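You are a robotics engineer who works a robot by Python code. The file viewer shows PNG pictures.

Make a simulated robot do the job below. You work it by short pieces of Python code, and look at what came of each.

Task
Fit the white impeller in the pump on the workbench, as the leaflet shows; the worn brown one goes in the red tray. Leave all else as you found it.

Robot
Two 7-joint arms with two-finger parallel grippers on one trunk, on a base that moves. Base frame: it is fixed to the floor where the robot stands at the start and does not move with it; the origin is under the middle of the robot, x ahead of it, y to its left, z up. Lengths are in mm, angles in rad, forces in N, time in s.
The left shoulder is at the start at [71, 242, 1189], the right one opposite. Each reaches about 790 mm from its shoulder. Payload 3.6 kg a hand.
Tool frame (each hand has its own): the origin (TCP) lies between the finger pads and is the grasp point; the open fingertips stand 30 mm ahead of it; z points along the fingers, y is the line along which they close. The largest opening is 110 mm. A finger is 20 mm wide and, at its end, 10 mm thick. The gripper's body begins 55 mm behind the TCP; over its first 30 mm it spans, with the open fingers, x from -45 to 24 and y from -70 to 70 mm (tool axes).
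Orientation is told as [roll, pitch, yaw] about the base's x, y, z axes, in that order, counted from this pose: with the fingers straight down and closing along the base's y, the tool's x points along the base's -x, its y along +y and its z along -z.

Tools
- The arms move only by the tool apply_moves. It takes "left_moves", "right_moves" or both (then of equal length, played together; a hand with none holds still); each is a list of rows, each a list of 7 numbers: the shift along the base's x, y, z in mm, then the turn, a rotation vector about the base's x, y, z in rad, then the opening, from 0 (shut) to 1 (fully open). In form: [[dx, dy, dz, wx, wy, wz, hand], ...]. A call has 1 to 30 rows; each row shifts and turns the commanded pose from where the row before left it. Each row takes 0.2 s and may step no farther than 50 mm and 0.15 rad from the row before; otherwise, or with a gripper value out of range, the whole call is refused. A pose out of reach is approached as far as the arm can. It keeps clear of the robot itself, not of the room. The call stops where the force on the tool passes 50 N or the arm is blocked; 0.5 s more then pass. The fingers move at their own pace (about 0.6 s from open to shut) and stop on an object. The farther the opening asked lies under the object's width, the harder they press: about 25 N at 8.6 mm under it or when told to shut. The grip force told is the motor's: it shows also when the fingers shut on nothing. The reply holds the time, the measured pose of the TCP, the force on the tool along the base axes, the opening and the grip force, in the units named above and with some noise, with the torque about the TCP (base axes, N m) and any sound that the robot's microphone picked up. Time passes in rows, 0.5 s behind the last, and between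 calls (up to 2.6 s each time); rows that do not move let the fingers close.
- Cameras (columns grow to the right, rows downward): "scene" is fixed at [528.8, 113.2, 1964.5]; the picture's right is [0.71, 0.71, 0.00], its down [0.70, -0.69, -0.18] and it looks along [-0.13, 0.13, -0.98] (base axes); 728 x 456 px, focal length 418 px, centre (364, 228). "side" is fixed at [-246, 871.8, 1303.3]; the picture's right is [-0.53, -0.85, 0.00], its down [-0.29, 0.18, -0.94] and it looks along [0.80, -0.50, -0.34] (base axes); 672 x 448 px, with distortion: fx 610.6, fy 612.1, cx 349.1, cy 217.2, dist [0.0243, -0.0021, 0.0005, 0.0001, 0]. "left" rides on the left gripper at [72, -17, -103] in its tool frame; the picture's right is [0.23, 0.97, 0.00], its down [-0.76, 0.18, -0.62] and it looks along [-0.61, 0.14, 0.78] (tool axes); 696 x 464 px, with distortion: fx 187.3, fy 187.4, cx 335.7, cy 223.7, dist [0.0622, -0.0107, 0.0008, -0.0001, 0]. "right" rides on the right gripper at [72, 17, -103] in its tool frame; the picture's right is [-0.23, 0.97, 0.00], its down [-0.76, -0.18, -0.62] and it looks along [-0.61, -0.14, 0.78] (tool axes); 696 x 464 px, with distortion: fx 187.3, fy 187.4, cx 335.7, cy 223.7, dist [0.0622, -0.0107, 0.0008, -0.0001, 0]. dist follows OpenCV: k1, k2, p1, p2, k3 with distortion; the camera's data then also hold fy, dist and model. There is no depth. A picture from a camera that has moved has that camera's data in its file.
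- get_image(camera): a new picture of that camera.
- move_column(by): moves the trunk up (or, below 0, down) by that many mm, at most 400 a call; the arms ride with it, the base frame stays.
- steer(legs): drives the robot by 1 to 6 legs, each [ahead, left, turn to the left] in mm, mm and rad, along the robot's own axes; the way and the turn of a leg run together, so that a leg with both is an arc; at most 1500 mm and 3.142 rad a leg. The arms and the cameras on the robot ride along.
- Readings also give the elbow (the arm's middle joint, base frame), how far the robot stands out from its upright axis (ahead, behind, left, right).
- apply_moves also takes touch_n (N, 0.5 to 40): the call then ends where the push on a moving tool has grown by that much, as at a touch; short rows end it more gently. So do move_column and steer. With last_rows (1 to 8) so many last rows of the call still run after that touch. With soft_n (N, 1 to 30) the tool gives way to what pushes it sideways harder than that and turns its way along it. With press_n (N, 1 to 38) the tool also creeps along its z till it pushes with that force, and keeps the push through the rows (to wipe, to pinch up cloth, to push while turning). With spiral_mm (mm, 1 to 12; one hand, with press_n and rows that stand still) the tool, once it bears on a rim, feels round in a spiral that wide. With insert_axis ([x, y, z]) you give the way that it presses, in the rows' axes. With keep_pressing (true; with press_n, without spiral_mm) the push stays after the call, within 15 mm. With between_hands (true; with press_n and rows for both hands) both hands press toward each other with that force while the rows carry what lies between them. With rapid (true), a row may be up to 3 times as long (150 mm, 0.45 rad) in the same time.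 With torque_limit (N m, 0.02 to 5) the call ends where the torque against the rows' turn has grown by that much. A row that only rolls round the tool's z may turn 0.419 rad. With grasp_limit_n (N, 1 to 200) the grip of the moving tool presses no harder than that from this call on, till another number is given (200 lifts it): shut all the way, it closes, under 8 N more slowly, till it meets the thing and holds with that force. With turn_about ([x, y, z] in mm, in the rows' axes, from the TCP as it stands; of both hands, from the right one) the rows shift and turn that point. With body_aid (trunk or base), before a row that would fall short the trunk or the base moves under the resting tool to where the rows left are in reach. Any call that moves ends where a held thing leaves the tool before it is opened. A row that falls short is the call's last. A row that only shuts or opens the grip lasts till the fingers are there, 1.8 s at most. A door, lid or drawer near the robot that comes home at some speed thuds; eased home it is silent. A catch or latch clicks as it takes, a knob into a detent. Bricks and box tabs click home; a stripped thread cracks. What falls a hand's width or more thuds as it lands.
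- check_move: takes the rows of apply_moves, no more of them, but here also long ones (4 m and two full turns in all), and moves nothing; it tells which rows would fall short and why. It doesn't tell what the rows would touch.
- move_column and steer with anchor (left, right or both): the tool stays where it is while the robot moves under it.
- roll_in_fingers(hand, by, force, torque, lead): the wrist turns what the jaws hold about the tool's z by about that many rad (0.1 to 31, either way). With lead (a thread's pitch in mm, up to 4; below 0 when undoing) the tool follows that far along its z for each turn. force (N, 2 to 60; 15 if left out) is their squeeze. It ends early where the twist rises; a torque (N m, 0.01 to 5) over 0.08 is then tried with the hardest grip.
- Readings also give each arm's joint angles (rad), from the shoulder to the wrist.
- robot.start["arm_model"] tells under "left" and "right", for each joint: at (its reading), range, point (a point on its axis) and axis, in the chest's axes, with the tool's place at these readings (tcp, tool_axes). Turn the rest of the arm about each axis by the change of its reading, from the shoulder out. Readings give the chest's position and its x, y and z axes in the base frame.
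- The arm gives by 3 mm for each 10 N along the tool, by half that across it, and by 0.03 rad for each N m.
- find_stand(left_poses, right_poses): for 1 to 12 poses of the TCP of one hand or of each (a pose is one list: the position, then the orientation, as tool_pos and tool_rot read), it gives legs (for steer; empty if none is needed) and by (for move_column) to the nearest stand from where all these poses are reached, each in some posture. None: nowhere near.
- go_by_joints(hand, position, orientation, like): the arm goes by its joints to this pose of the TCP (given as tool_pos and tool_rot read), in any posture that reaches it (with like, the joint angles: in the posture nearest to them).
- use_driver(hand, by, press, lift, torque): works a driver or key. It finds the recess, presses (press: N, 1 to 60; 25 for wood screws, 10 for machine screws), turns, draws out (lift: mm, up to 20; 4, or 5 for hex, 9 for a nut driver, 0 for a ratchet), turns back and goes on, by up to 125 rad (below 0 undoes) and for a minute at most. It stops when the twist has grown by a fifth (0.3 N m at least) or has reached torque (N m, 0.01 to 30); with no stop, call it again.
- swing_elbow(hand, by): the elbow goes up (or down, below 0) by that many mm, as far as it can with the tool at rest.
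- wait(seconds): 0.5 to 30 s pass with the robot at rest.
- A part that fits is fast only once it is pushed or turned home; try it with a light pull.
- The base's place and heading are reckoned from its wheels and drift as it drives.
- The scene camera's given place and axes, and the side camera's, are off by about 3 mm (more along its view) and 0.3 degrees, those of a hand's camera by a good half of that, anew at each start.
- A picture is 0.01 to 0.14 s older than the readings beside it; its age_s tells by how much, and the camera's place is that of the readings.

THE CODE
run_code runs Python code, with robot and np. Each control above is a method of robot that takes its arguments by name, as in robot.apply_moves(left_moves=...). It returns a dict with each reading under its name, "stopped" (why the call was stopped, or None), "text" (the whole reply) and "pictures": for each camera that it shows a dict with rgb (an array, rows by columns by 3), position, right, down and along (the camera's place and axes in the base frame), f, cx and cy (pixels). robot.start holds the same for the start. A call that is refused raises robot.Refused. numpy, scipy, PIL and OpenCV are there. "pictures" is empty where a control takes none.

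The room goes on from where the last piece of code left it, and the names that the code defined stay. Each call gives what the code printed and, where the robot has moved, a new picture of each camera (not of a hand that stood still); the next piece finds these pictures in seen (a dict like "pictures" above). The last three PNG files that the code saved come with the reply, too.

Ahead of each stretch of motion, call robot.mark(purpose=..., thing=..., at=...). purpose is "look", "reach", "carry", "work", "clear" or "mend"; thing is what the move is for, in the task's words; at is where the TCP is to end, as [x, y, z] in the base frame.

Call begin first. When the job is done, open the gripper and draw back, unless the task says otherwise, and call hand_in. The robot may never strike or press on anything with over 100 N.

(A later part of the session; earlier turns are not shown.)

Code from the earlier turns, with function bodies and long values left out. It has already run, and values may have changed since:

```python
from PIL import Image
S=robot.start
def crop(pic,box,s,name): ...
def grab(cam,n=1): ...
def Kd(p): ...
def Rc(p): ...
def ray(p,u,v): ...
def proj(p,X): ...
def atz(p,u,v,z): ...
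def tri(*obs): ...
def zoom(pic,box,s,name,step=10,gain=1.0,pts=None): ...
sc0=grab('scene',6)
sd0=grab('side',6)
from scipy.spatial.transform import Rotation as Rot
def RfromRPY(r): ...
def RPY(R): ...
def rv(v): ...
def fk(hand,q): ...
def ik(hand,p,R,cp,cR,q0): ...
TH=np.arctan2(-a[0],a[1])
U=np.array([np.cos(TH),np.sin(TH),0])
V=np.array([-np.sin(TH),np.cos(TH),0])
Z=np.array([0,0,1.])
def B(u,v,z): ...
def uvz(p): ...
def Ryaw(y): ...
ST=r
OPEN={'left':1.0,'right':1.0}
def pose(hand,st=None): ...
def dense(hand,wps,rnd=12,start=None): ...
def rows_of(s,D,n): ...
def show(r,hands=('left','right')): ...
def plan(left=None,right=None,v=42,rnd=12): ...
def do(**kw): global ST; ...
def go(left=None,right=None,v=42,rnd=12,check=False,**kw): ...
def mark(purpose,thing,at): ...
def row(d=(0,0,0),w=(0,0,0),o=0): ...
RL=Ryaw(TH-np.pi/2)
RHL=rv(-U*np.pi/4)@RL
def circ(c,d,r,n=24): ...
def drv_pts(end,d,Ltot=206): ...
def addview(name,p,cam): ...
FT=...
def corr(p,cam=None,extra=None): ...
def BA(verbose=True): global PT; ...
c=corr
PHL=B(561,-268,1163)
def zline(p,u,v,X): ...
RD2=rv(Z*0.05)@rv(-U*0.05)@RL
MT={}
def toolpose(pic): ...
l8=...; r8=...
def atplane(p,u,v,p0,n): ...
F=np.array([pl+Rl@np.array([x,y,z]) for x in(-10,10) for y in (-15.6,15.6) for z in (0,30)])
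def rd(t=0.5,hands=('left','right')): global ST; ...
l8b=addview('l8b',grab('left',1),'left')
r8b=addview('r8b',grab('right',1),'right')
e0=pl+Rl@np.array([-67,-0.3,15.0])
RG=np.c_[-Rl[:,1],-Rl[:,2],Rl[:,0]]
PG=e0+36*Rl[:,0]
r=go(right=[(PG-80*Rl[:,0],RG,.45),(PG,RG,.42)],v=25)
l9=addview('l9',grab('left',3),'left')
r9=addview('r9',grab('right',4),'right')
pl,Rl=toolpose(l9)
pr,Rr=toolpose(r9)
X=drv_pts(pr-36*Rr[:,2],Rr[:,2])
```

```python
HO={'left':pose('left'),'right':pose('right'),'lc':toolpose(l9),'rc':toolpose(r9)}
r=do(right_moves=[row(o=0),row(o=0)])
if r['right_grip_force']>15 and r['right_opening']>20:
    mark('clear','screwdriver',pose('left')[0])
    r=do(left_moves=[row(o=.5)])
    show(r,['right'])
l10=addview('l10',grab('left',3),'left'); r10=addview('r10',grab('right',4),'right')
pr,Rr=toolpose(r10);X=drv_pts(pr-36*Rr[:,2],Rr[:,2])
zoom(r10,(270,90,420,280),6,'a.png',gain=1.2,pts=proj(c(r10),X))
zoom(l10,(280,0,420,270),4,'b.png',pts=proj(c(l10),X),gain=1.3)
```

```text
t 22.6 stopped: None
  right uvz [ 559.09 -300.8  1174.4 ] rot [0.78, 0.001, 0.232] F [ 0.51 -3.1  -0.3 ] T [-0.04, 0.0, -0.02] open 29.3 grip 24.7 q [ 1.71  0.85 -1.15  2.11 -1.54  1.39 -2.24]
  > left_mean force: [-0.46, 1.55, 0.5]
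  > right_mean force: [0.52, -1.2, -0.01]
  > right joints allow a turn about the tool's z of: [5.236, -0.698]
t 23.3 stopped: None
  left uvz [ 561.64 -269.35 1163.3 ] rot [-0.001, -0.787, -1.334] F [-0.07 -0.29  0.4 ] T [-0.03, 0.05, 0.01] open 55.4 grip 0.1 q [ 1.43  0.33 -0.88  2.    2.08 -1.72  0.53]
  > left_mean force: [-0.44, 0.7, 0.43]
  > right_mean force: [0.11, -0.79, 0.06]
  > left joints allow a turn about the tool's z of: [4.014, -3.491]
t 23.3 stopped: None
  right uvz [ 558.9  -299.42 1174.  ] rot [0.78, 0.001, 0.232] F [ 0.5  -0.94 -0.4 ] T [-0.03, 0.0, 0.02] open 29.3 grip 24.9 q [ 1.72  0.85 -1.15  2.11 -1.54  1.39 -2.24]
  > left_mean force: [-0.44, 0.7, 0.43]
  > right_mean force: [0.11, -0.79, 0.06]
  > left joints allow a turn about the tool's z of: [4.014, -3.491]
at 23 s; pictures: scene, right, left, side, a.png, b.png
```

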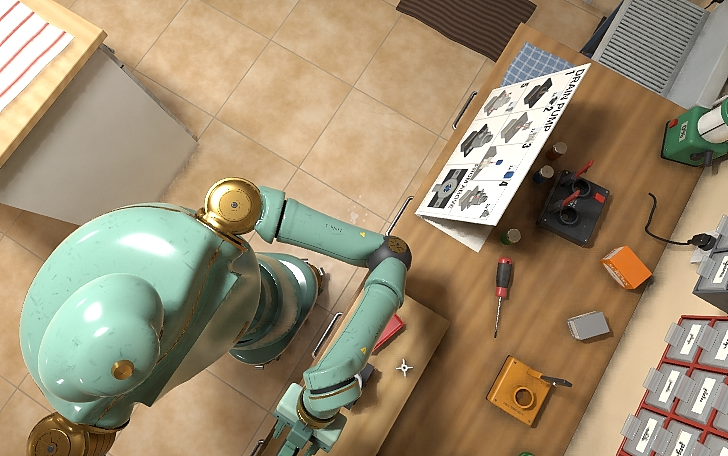

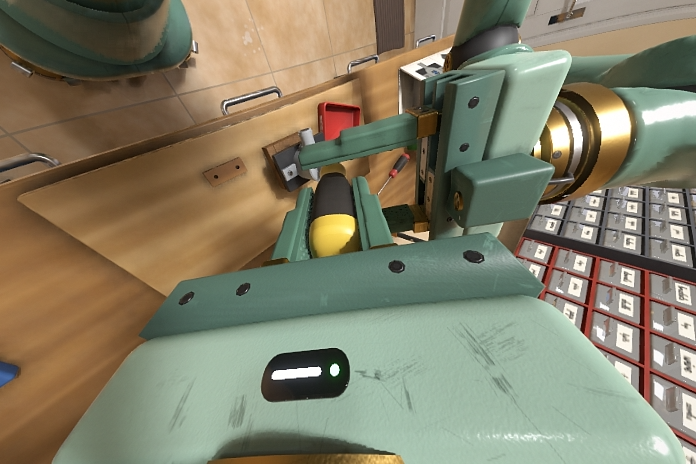

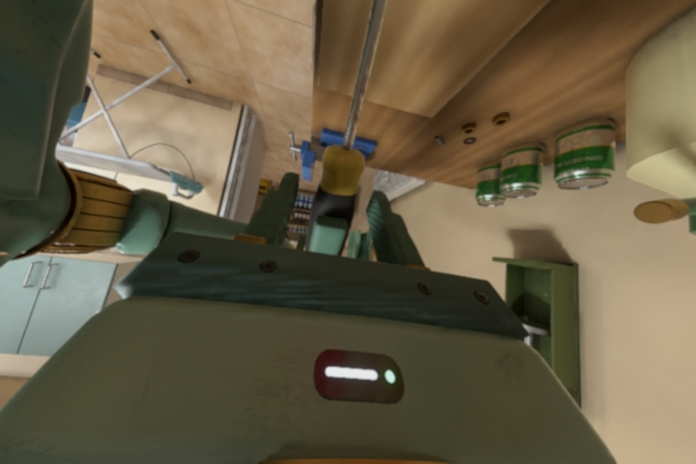

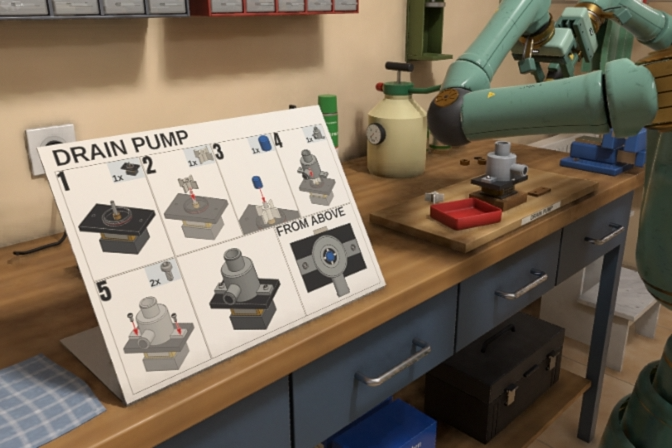

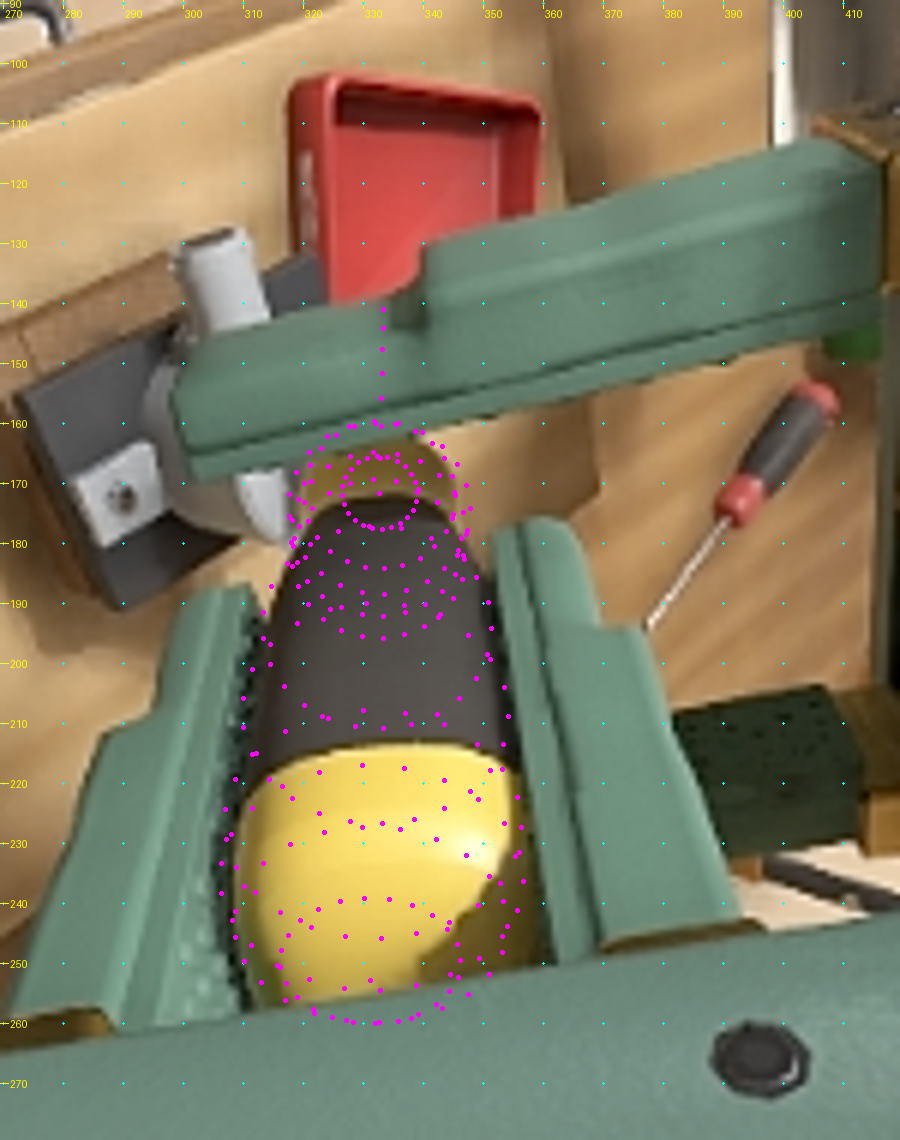

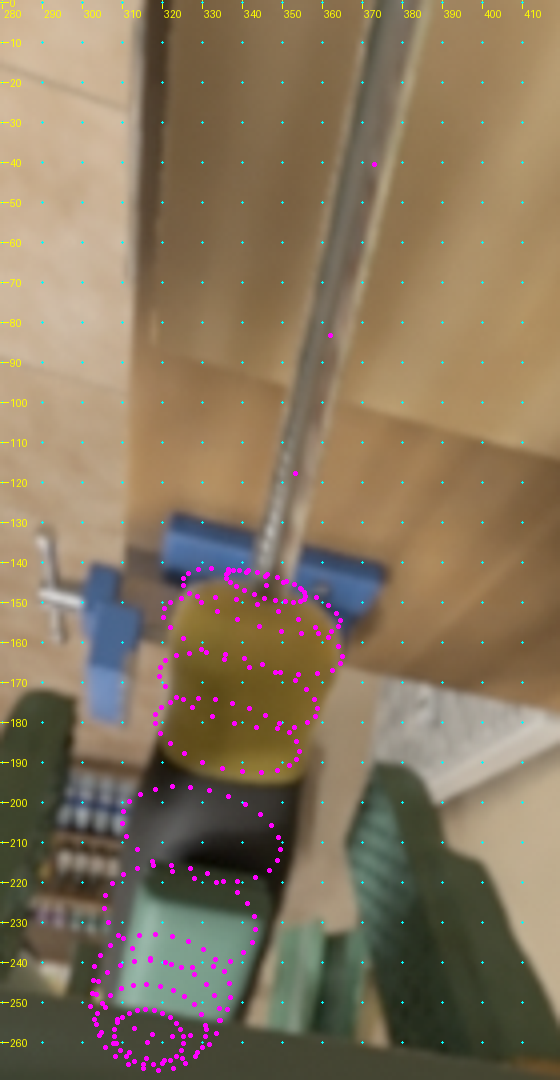

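```python
MT['left']=(np.array([72,-17,-103.3]),MT['left'][1]);MT['right']=(np.array([72,17,-103.3]),MT['right'][1])
def pose(hand,st=None):
    if st is not None: return np.array(st[hand+'_tool_pos'],float),RfromRPY(st[hand+'_tool_rot'])
    p=dict(robot.get_image(camera=hand)['pictures'][hand]);p['cam']=hand;return toolpose(p)
def both(L,Rr_,dl=0,dr=0):
    L=[row(o=OPEN['left'])]*dl+L; Rr_=[row(o=OPEN['right'])]*dr+Rr_; n=max(len(L),len(Rr_))
    L=L+[row(o=L[-1][6])]*(n-len(L)); Rr_=Rr_+[row(o=Rr_[-1][6])]*(n-len(Rr_)); return dict(left_moves=L,right_moves=Rr_)
def PL(w,**k): return plan(left=w,**k)['left_moves']
def PR(w,**k): return plan(right=w,**k)['right_moves']
pl,Rl=pose('left')
RW=rv(-U*.5)@RL; PW=B(600,10,1030)
RV=Ryaw(TH-np.pi/2)
L=PL([(pl-70*Rl[:,2],Rl),(B(585,-40,1150),rv(-U*.6)@RL),(PW,RW)],v=44)
Rr_=PR([(B(565,-250,1218),rv(U*.5)@Ryaw(TH-.3)),(B(598,-128,1228),Ryaw(TH-1.2)),(B(600,-128,1150),RV)],v=44)
m=both(L,Rr_,0,5);print(len(m['left_moves']),robot.check_move(**m)['text'])
mark('reach','left screw',B(600,-128,1150))
r=do(**m)
l11=addview('l11',grab('left',4),'left'); r11=addview('r11',grab('right',4),'right'); sd11=addview('sd11',grab('side',4),'side')
pr,Rr=toolpose(r11);print(uvz(pr),RPY(Rr)); X=np.array([pr+169*Rr[:,2],pr+140*Rr[:,2],pr+100*Rr[:,2],PT['sL']])
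def zoomat(p,Xc,hw,name,pts=None,gain=1.0,s=None):
    u,v=proj(c(p),Xc)[0].round().astype(int); zoom(p,(u-hw,v-hw,u+hw,v+hw),s or 450//hw,name,step=10 if hw>20 else 5,gain=gain,pts=None if pts is None else proj(c(p),pts))
zoomat(l11,PT['sL']+10*Z,50,'a.png',X);zoomat(r11,PT['sL']-20*V,50,'b.png',X);zoomat(sd11,PT['sL'],40,'c.png',X)
```

```text
21 every row is in reach
t 28.0 stopped: None
  left uvz [ 598.39   10.45 1029.  ] rot [-0.003, -0.501, -1.344] F [-0.25  0.26  0.1 ] T [0.0, 0.0, -0.01] open 55.4 grip 0.1 q [ 1.    0.99 -0.64  1.99  2.34 -1.98 -0.07]
  right uvz [ 599.71 -129.34 1148.5 ] rot [0.01, 0.005, -1.34] F [ 0.02  0.51 -1.8 ] T [-0.03, -0.01, 0.01] open 29.3 grip 25.2 q [ 2.14 -0.1  -1.62  1.27 -1.79  1.96 -0.84]
  > left joints allow a turn about the tool's z of: [3.491, -3.316]
  > right joints allow a turn about the tool's z of: [4.189, -2.094]
[ 599.58 -127.46 1149.16] [ 0.01  0.   -1.34]
at 28 s; pictures: scene, right, left, side, a.png, b.png, c.png
```

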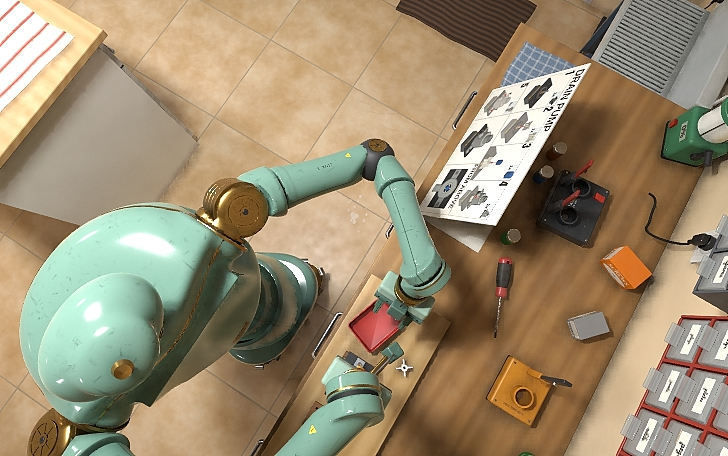

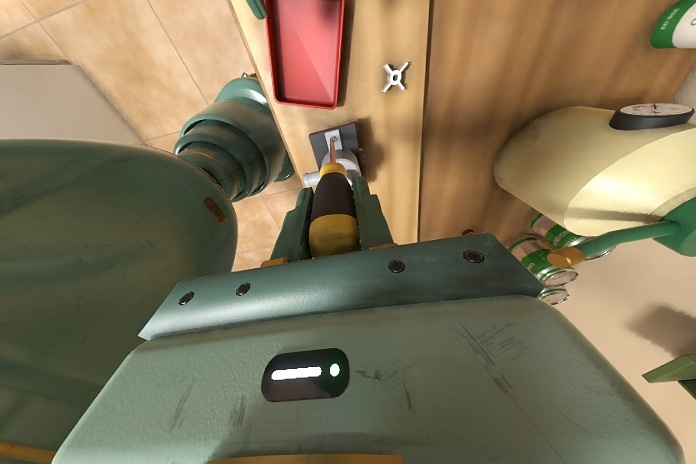

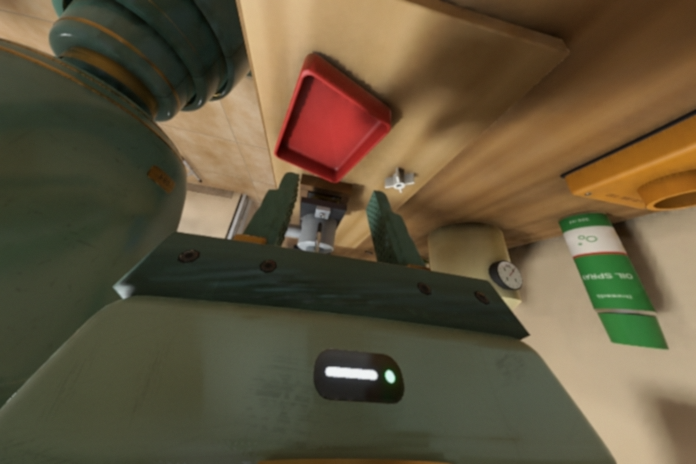

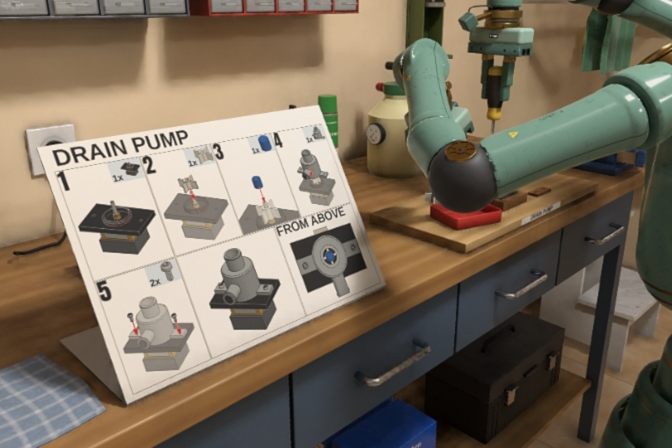

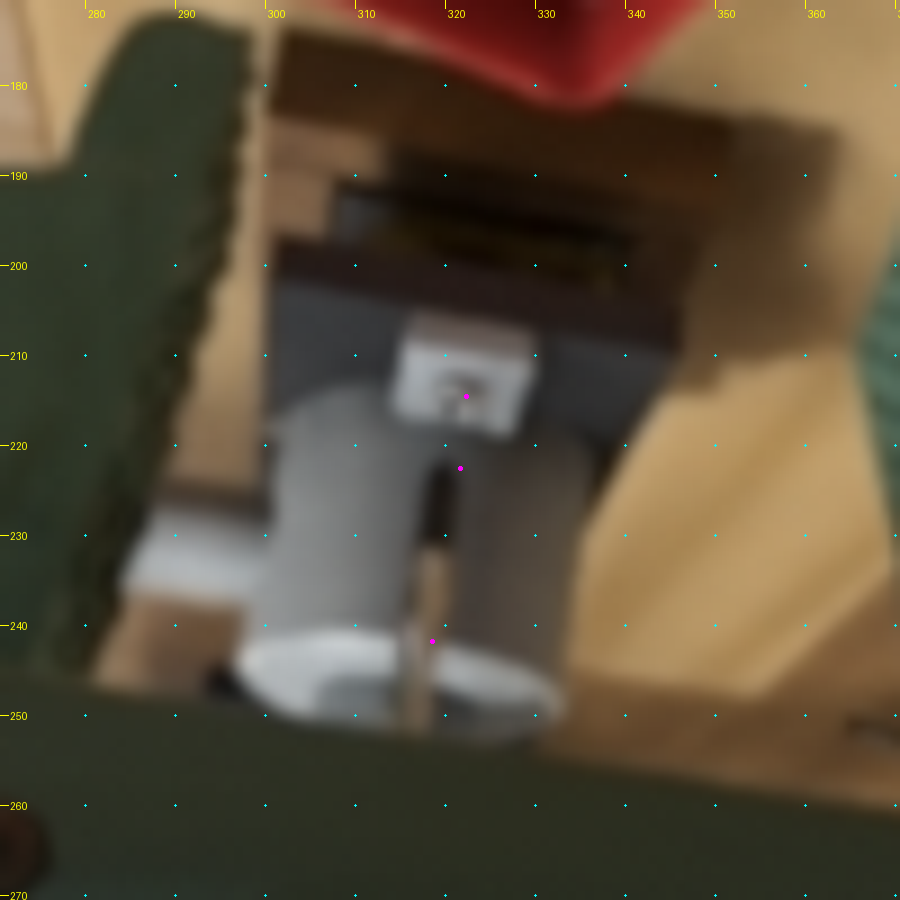

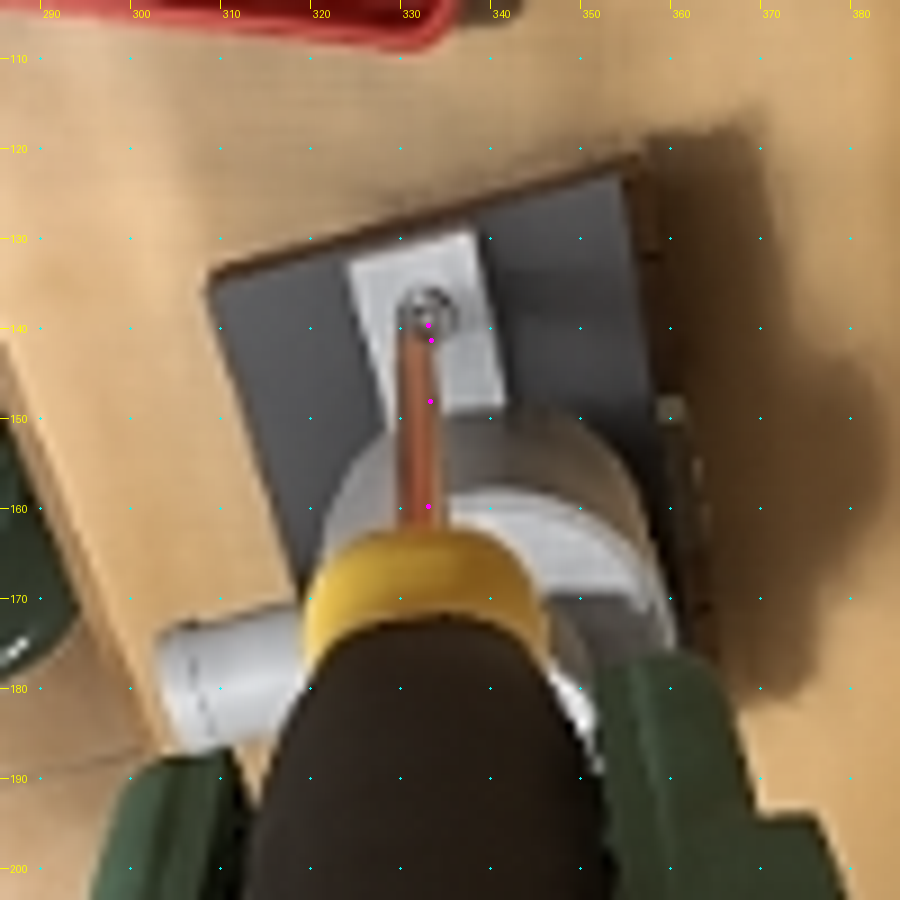

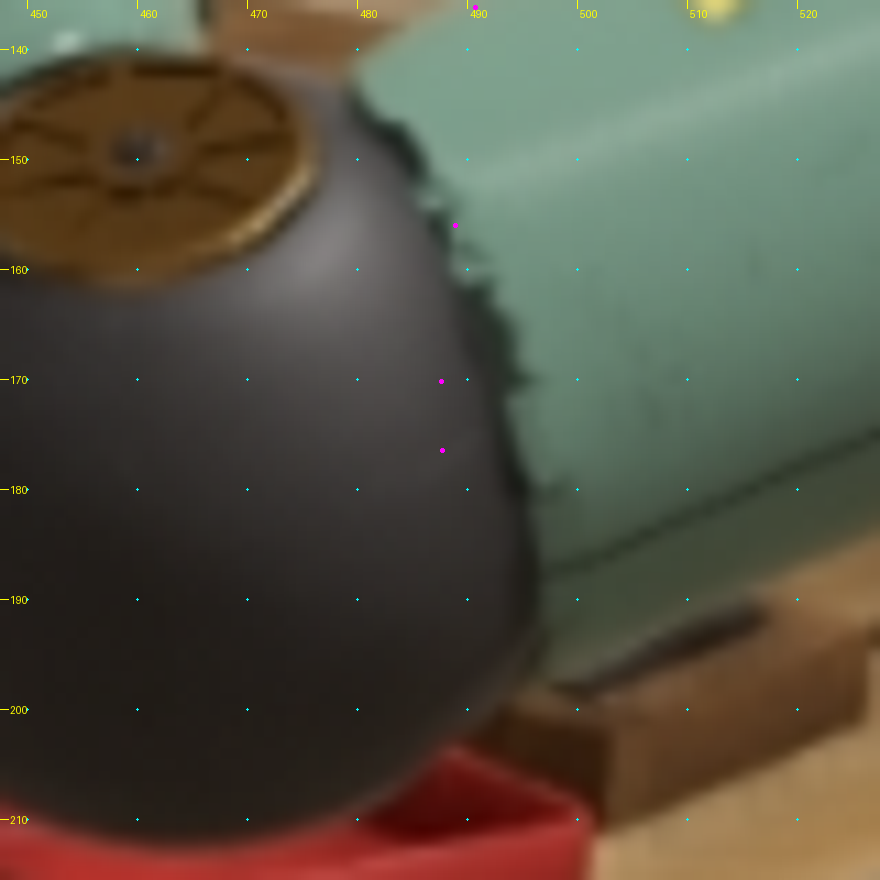

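```python
FT['sL']+=[('l11',321.8,214.8),('r11',332.9,138.4)]
FT['pFL']+=[('l11',300.2,201.3),('r11',308.5,136)];FT['pBL']+=[('l11',346.3,210),('r11',354.5,123.2)]
zoomat(l11,PT['imp'],20,'a.png',[PT['imp']]);zoomat(r11,PT['imp'],20,'b.png',[PT['imp']])
BA()
T,e=tri((c(l11),319.9,221.5),(c(r11),331.7,141.6));print('tip',uvz(T),e,'in tool',Rr.T@(T-pr))
print('leaflet',[uvz(tri((c(sc0),*a),(c(sd0),*b))[0]) for a,b in [((416,213),(385,285)),((495,225),(318,105))]])
print('elbow',uvz(np.array(ST['left_elbow'])),'wrist',uvz(PW-190*RW[:,2]))
```

```text
rms px 0.21771364348326927
left [ 0.95 -0.35  1.98] [ 0.88  0.19 -2.03]
right [1.97 0.26 1.36] [-0.56 -2.95 -0.79]
scene [-2.3   0.69  1.94] [ 0.06 -0.4   4.81]
side [ 0.73  0.38 -2.42] [-1.81  3.86  1.44]
h1 [ 572.74 -274.22  909.46] l1:0.3 r1:0.1 l2:0.2 r2:0.2 sc0:0.1 l3:0.2 l4:0.2 r4:0.1
h2 [ 573.12 -310.15  909.52] l1:0.4 r1:0.3 l2:0.1 r2:0.0 sc0:0.3 l3:0.0 l4:0.2
sR [ 602.07 -215.81  966.91] l1:0.2 r1:0.1 r2:0.4 sc0:0.0
sL [ 600.45 -127.24  967.23] l1:0.5 sc0:0.2 sd0:0.1 l11:0.1 r11:0.4
imp [699.11 -84.27 922.14] l1:0.2 r1:0.2 r2:0.1 sc0:0.0 sd0:0.4 r4:0.2
pFR [ 568.11 -226.93  957.01] l1:0.3 r1:0.4 r2:0.2 sc0:0.1 sd0:0.5
pFL [ 567.07 -118.03  957.41] l1:0.8 r1:0.7 sc0:0.2 sd0:0.7 l11:0.2 r11:0.4
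pBR [ 636.06 -226.29  957.89] l1:0.3 r1:0.2 l2:0.1 r2:0.1 sc0:0.1
pBL [ 634.05 -117.28  956.85] l1:0.1 sc0:0.1 sd0:0.3 l11:0.2 r11:0.1
top [ 601.19 -171.6  1030.65] r1:0.2 r2:0.2 sc0:0.1 sd0:0.4 r4:0.2
tip [ 707.93 -189.61  908.82] l1:0.3 r2:0.4 sc0:0.1 sd0:0.4
rkBL [ 584.11 -262.35  908.77] l1:0.3 r1:0.7 l2:0.1 r2:0.4 l3:0.1
rkFR [ 561.6  -321.95  909.18] l1:0.3 r1:0.4 l2:0.2 r2:0.3 l3:0.2
rkBR [ 584.88 -321.46  909.37] r1:0.2 l2:0.3 r2:0.0 l3:0.2
rkFL [ 561.13 -262.76  909.41] l1:0.5 r1:0.2 l2:0.8 r2:0.2 l3:0.3
tip [ 599.03 -127.64  978.27] [0.2, 0.2] in tool [ -0.62  -2.1  170.88]
leaflet [array([528.38, 262.46, 886.01]), array([ 677.54,  259.4 , 1146.23])]
elbow [ 389.    269.91 1086.4 ] wrist [ 600.    101.09 1196.74]
at 28 s; pictures: a.png, b.png
```

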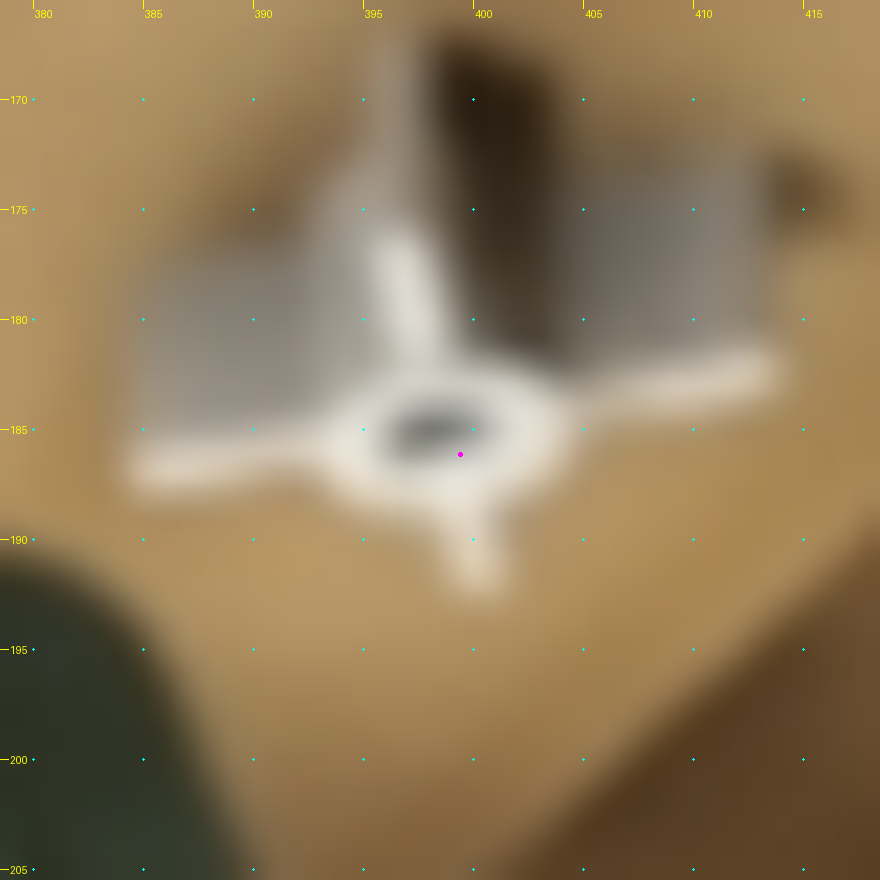

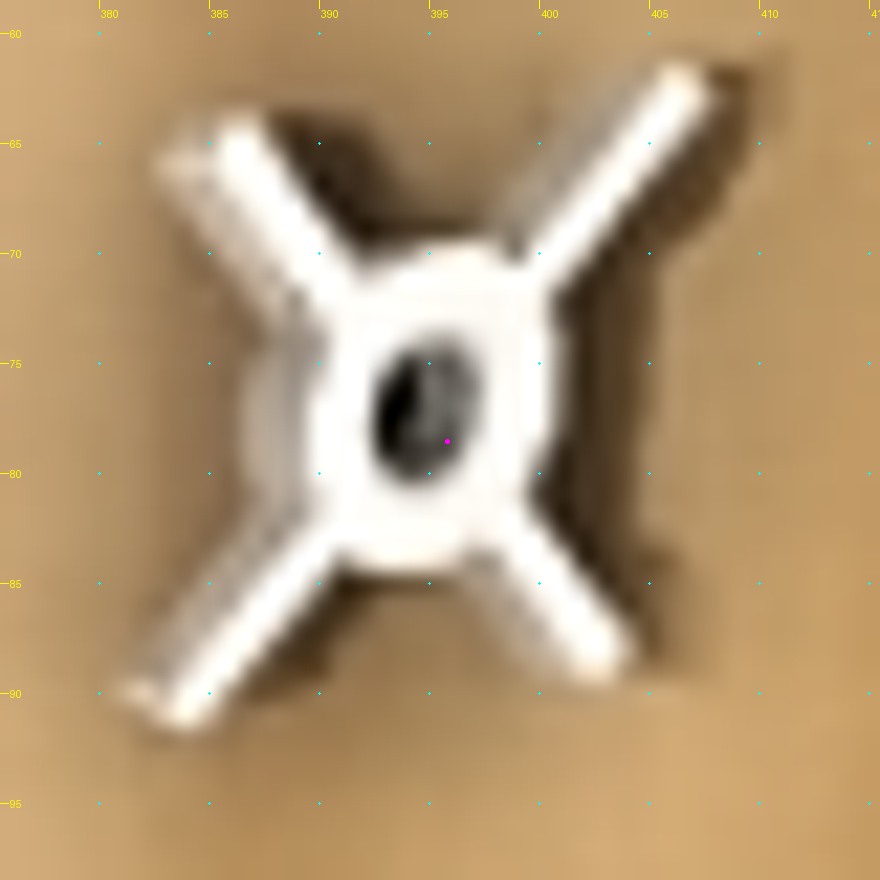

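```python
FT['imp']+=[('l11',398.5,185.2),('r11',394.8,77.0)];BA(False)
T,e=tri((c(l11),319.9,221.5),(c(r11),331.7,141.6));TIP=Rr.T@(T-pr)
Sx,e=tri((c(l11),321.8,214.8),(c(r11),332.9,138.4));print(uvz(T),uvz(Sx),uvz(PT['sL']),TIP)
d=(Sx+PT['sL'])/2+5*Z-T
r=do(right_moves=[row(d/2),row(d/2)])
pr0,Rr0=pose('right');print('tip',uvz(pr0+Rr0@TIP))
mark('work','left screw',pr0)
r=robot.use_driver(hand='right',by=-40,press=10,lift=4);ST=r;show(r,['right'])
l12=addview('l12',grab('left',4),'left'); r12=addview('r12',grab('right',4),'right')
pr,Rr=toolpose(r12);print('tip',uvz(pr+Rr@TIP),RPY(Rr)); X=np.array([pr+Rr@TIP,PT['sL']])
zoomat(l12,PT['sL']+10*Z,30,'a.png',X);zoomat(r12,PT['sL'],30,'b.png',X)
```

```text
[ 599.19 -127.74  978.31] [ 600.75 -126.83  967.61] [ 600.53 -127.26  967.17] [ -0.72  -1.94 170.84]
t 29.4 stopped: None
  right uvz [ 603.42 -127.95 1141.6 ] rot [0.008, 0.005, -1.338] F [-0.22  0.36 -0.6 ] T [-0.01, -0.01, 0.03] open 29.3 grip 24.7 q [ 2.13 -0.11 -1.62  1.27 -1.79  1.95 -0.84]
  > right joints allow a turn about the tool's z of: [4.189, -2.094]
tip [ 601.24 -128.1   972.23]
t 93.4 stopped: the bit has left its recess
  right uvz [ 598.49 -123.61 1134.4 ] rot [-0.004, -0.016, -1.605] F [-0.68  0.16 -0.9 ] T [-0.02, 0.08, 0.01] open 29.2 grip 24.5 q [ 2.17 -0.14 -1.7   1.25 -1.69  1.89 -0.56]
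  > turned: -2.548
tip [ 595.22 -125.95  963.29] [-0.   -0.02 -1.6 ]
at 93 s; pictures: scene, right, side, a.png, b.png
```

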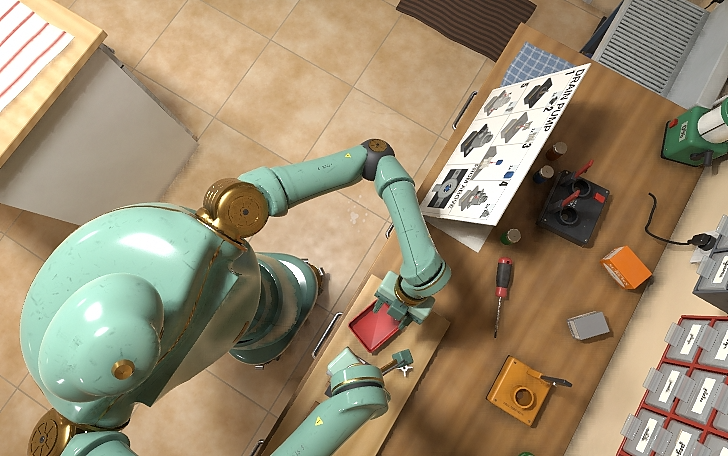

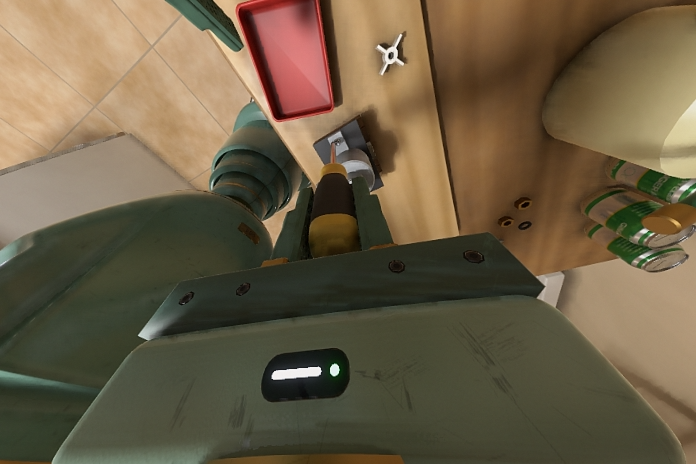

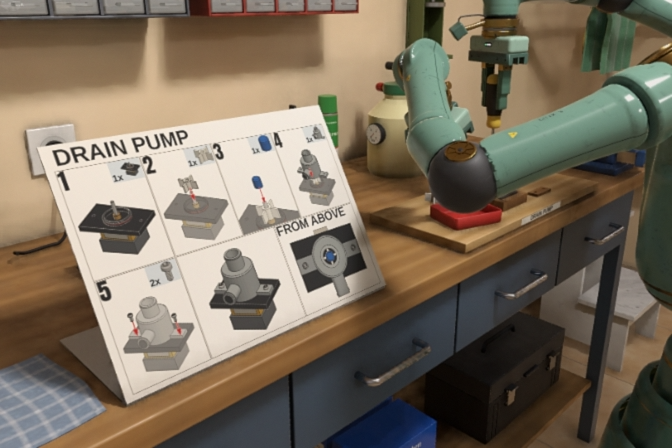

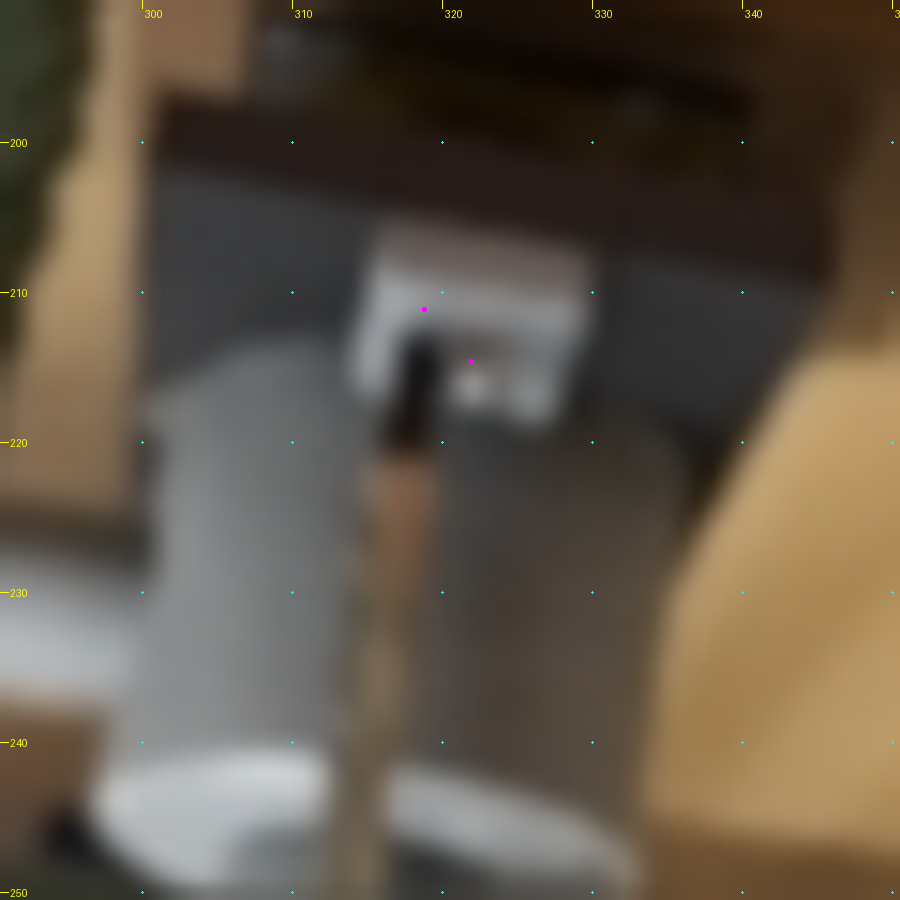

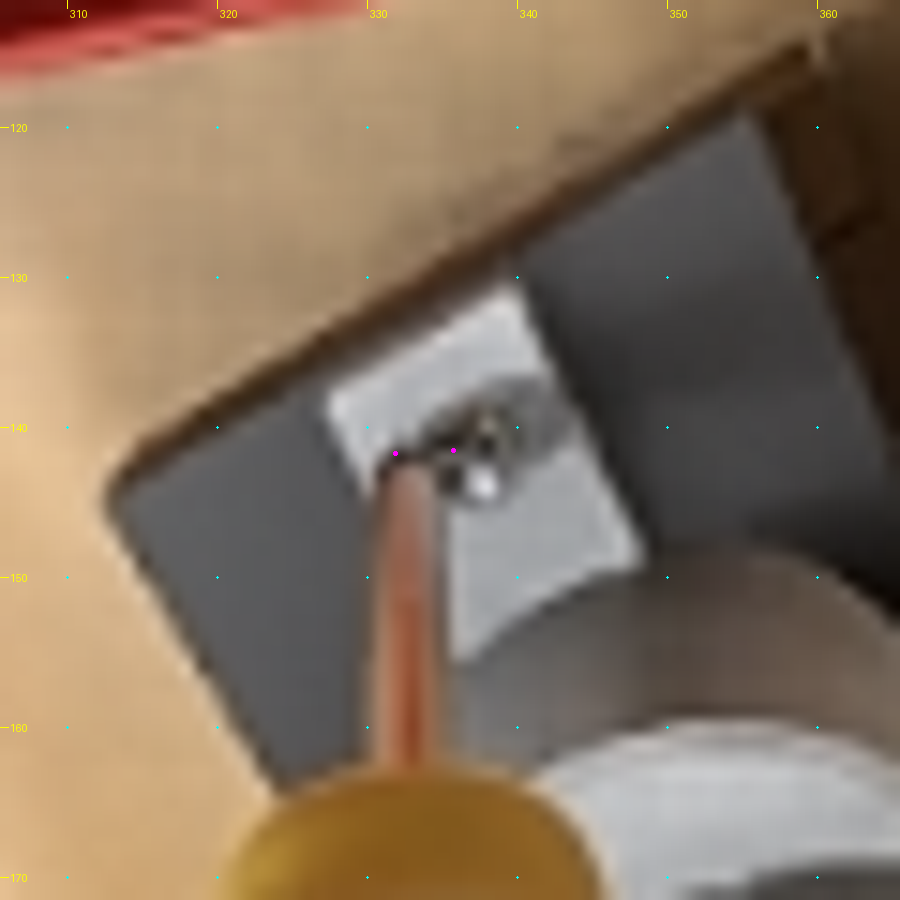

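```python
print(r['text'])
T,e=tri((c(l12),318.9,212.2),(c(r12),332.3,142));print(uvz(T),e,Rr.T@(T-pr))
Sx,e=tri((c(l12),322,215.3),(c(r12),336.6,141.8));print(uvz(Sx),e)
def side_by(items,name,s=8,gain=1.2):
    ims=[]
    for p,box in items:
        a=255*(p['rgb']/255.)**(1/gain); im=Image.fromarray(a.astype(np.uint8)).crop(box); ims.append(im.resize((im.width*s,im.height*s),Image.BICUBIC))
    W=Image.new('RGB',(sum(i.width for i in ims),max(i.height for i in ims)));x=0
    for i in ims: W.paste(i,(x,0));x+=i.width
    W.save(name)
side_by([(r11,(295,125,370,265)),(r12,(295,125,370,265))],'a.png',7)
side_by([(l11,(305,200,335,235)),(l12,(305,200,335,235))],'b.png',18)
```

```text
time: 93.4
left_tool_pos: [580.4, 146.7, 1029.1]
left_tool_rot: [-0.003, -0.501, -1.344]
left_ft_force: [0.6, 0.0, 0.3]
left_torque: [-0.02, 0.02, 0.0]
left_opening: 55.4
left_grip_force: 0.1
left_joint angles: [1.002, 0.995, -0.639, 1.995, 2.344, -1.979, -0.066]
left_elbow: [317.1, 351.6, 1086.4]
right_tool_pos: [610.9, 16.3, 1134.4]
right_tool_rot: [-0.004, -0.016, -1.605]
right_ft_force: [-0.7, 0.0, -0.9]
right_torque: [-0.02, 0.08, 0.01]
right_opening: 29.2
right_grip_force: 24.5
right_joint angles: [2.168, -0.136, -1.7, 1.25, -1.686, 1.89, -0.562]
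right_elbow: [587.3, -271.3, 1321.2]
trunk travel left (down, up): [-306.0, 458.0]
robot x, y, heading: [211.6, -182.8, 0.232]
stands out: [496.0, 322.0, 572.0, 302.0]
chest position: [261.4, -170.5, 1192.8]
chest axes: [[0.9633, 0.2269, -0.1433], [-0.2292, 0.9734, -0.0002], [0.1395, 0.033, 0.9897]]
turned: -2.548
stopped: the bit has left its recess
[ 595.69 -126.14  964.81] [0.1, 0.1] [ -0.81  -1.45 169.32]
[ 601.18 -127.93  967.93] [0.3, 0.3]
at 93 s; pictures: a.png, b.png
```

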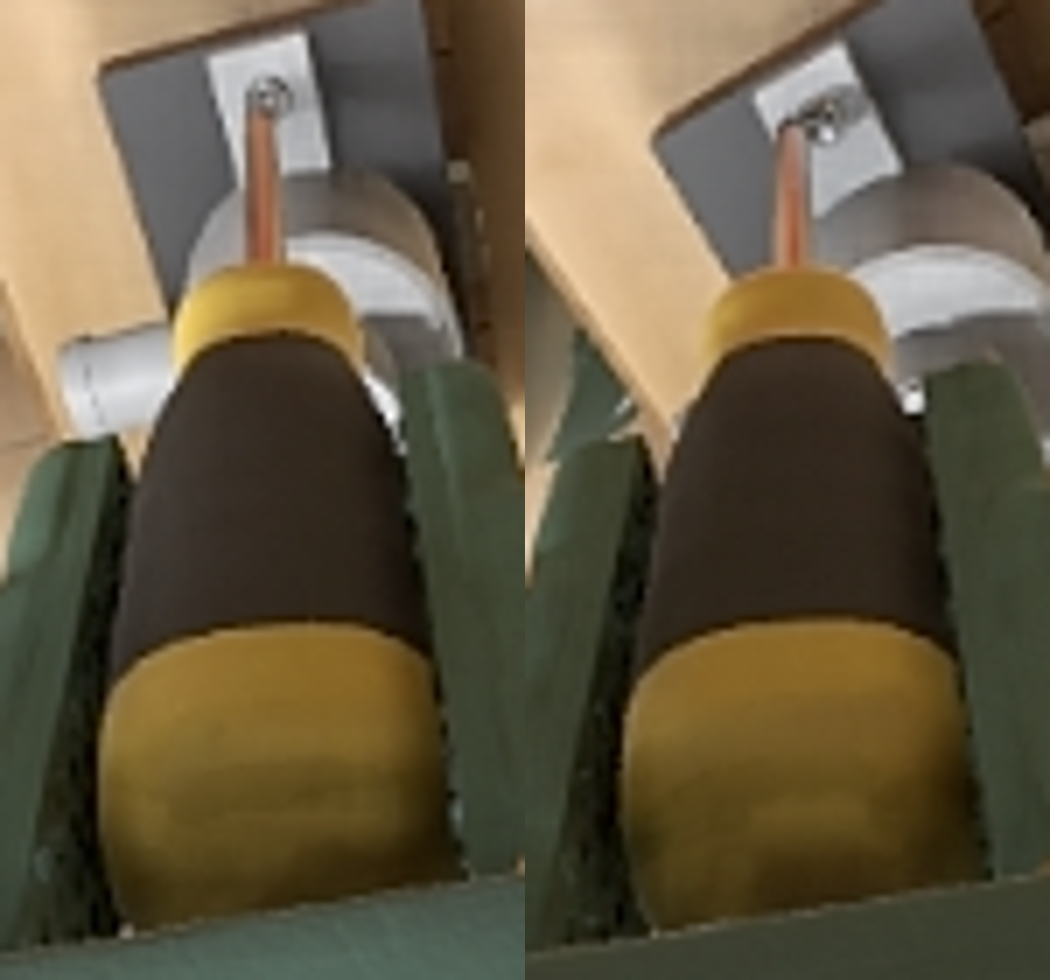

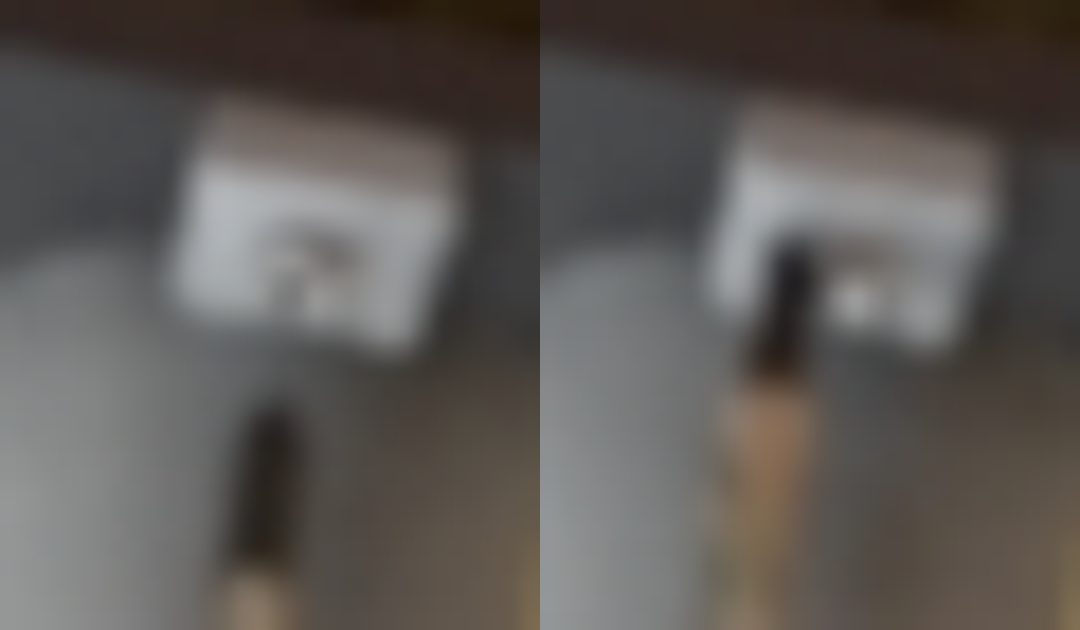

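```python
TIP=np.array([-0.8,-1.5,170.0])
def tipnow():
    p,R=pose('right'); return p+R@TIP,p,R
def upright(R):
    a=R@TIP/np.linalg.norm(TIP); w=np.cross(a,-Z); return rv(w)@R
SL=B(600.8,-127.5,967.8)
T,p,R=tipnow()
Rn=upright(R); pn=SL+3*Z-Rn@TIP
w=Rot.from_matrix(Rn@R.T).as_rotvec(); d=pn-p
def rolls(a,n=None,o=0):
    # a>0: clockwise seen from above (tighten)
    n=n or int(np.ceil(abs(a)/.41)); return [row(w=-Z*a/n,o=o) for i in range(n)]
rows=[row(Z*d[2]),row([d[0],d[1],0],w)]+rolls(2.8)
print(robot.check_move(right_moves=rows)['text'])
mark('mend','left screw',pn)
r=do(right_moves=rows)
T,p,R=tipnow();print('tip',uvz(T),'tcp',uvz(p),RPY(R))
l13=addview('l13',grab('left',4),'left'); r13=addview('r13',grab('right',4),'right')
X=np.array([T,SL]);zoomat(l13,SL+5*Z,20,'a.png',X);zoomat(r13,SL,20,'b.png',X)
```

```text
every row is in reach
t 95.7 stopped: None
  right uvz [ 600.84 -128.48 1140.8 ] rot [0.008, 0.011, 1.877] F [ 0.48  0.3  -0.8 ] T [0.02, -0.01, 0.01] open 29.2 grip 24.6 q [ 2.1  -0.12 -1.59  1.25 -1.85  2.01  2.2 ]
  > right joints allow a turn about the tool's z of: [0.873, -5.236]
tip [ 601.51 -129.2   971.33] tcp [ 601.39 -128.05 1141.34] [0.01 0.01 1.88]
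at 96 s; pictures: scene, right, side, a.png, b.png
```

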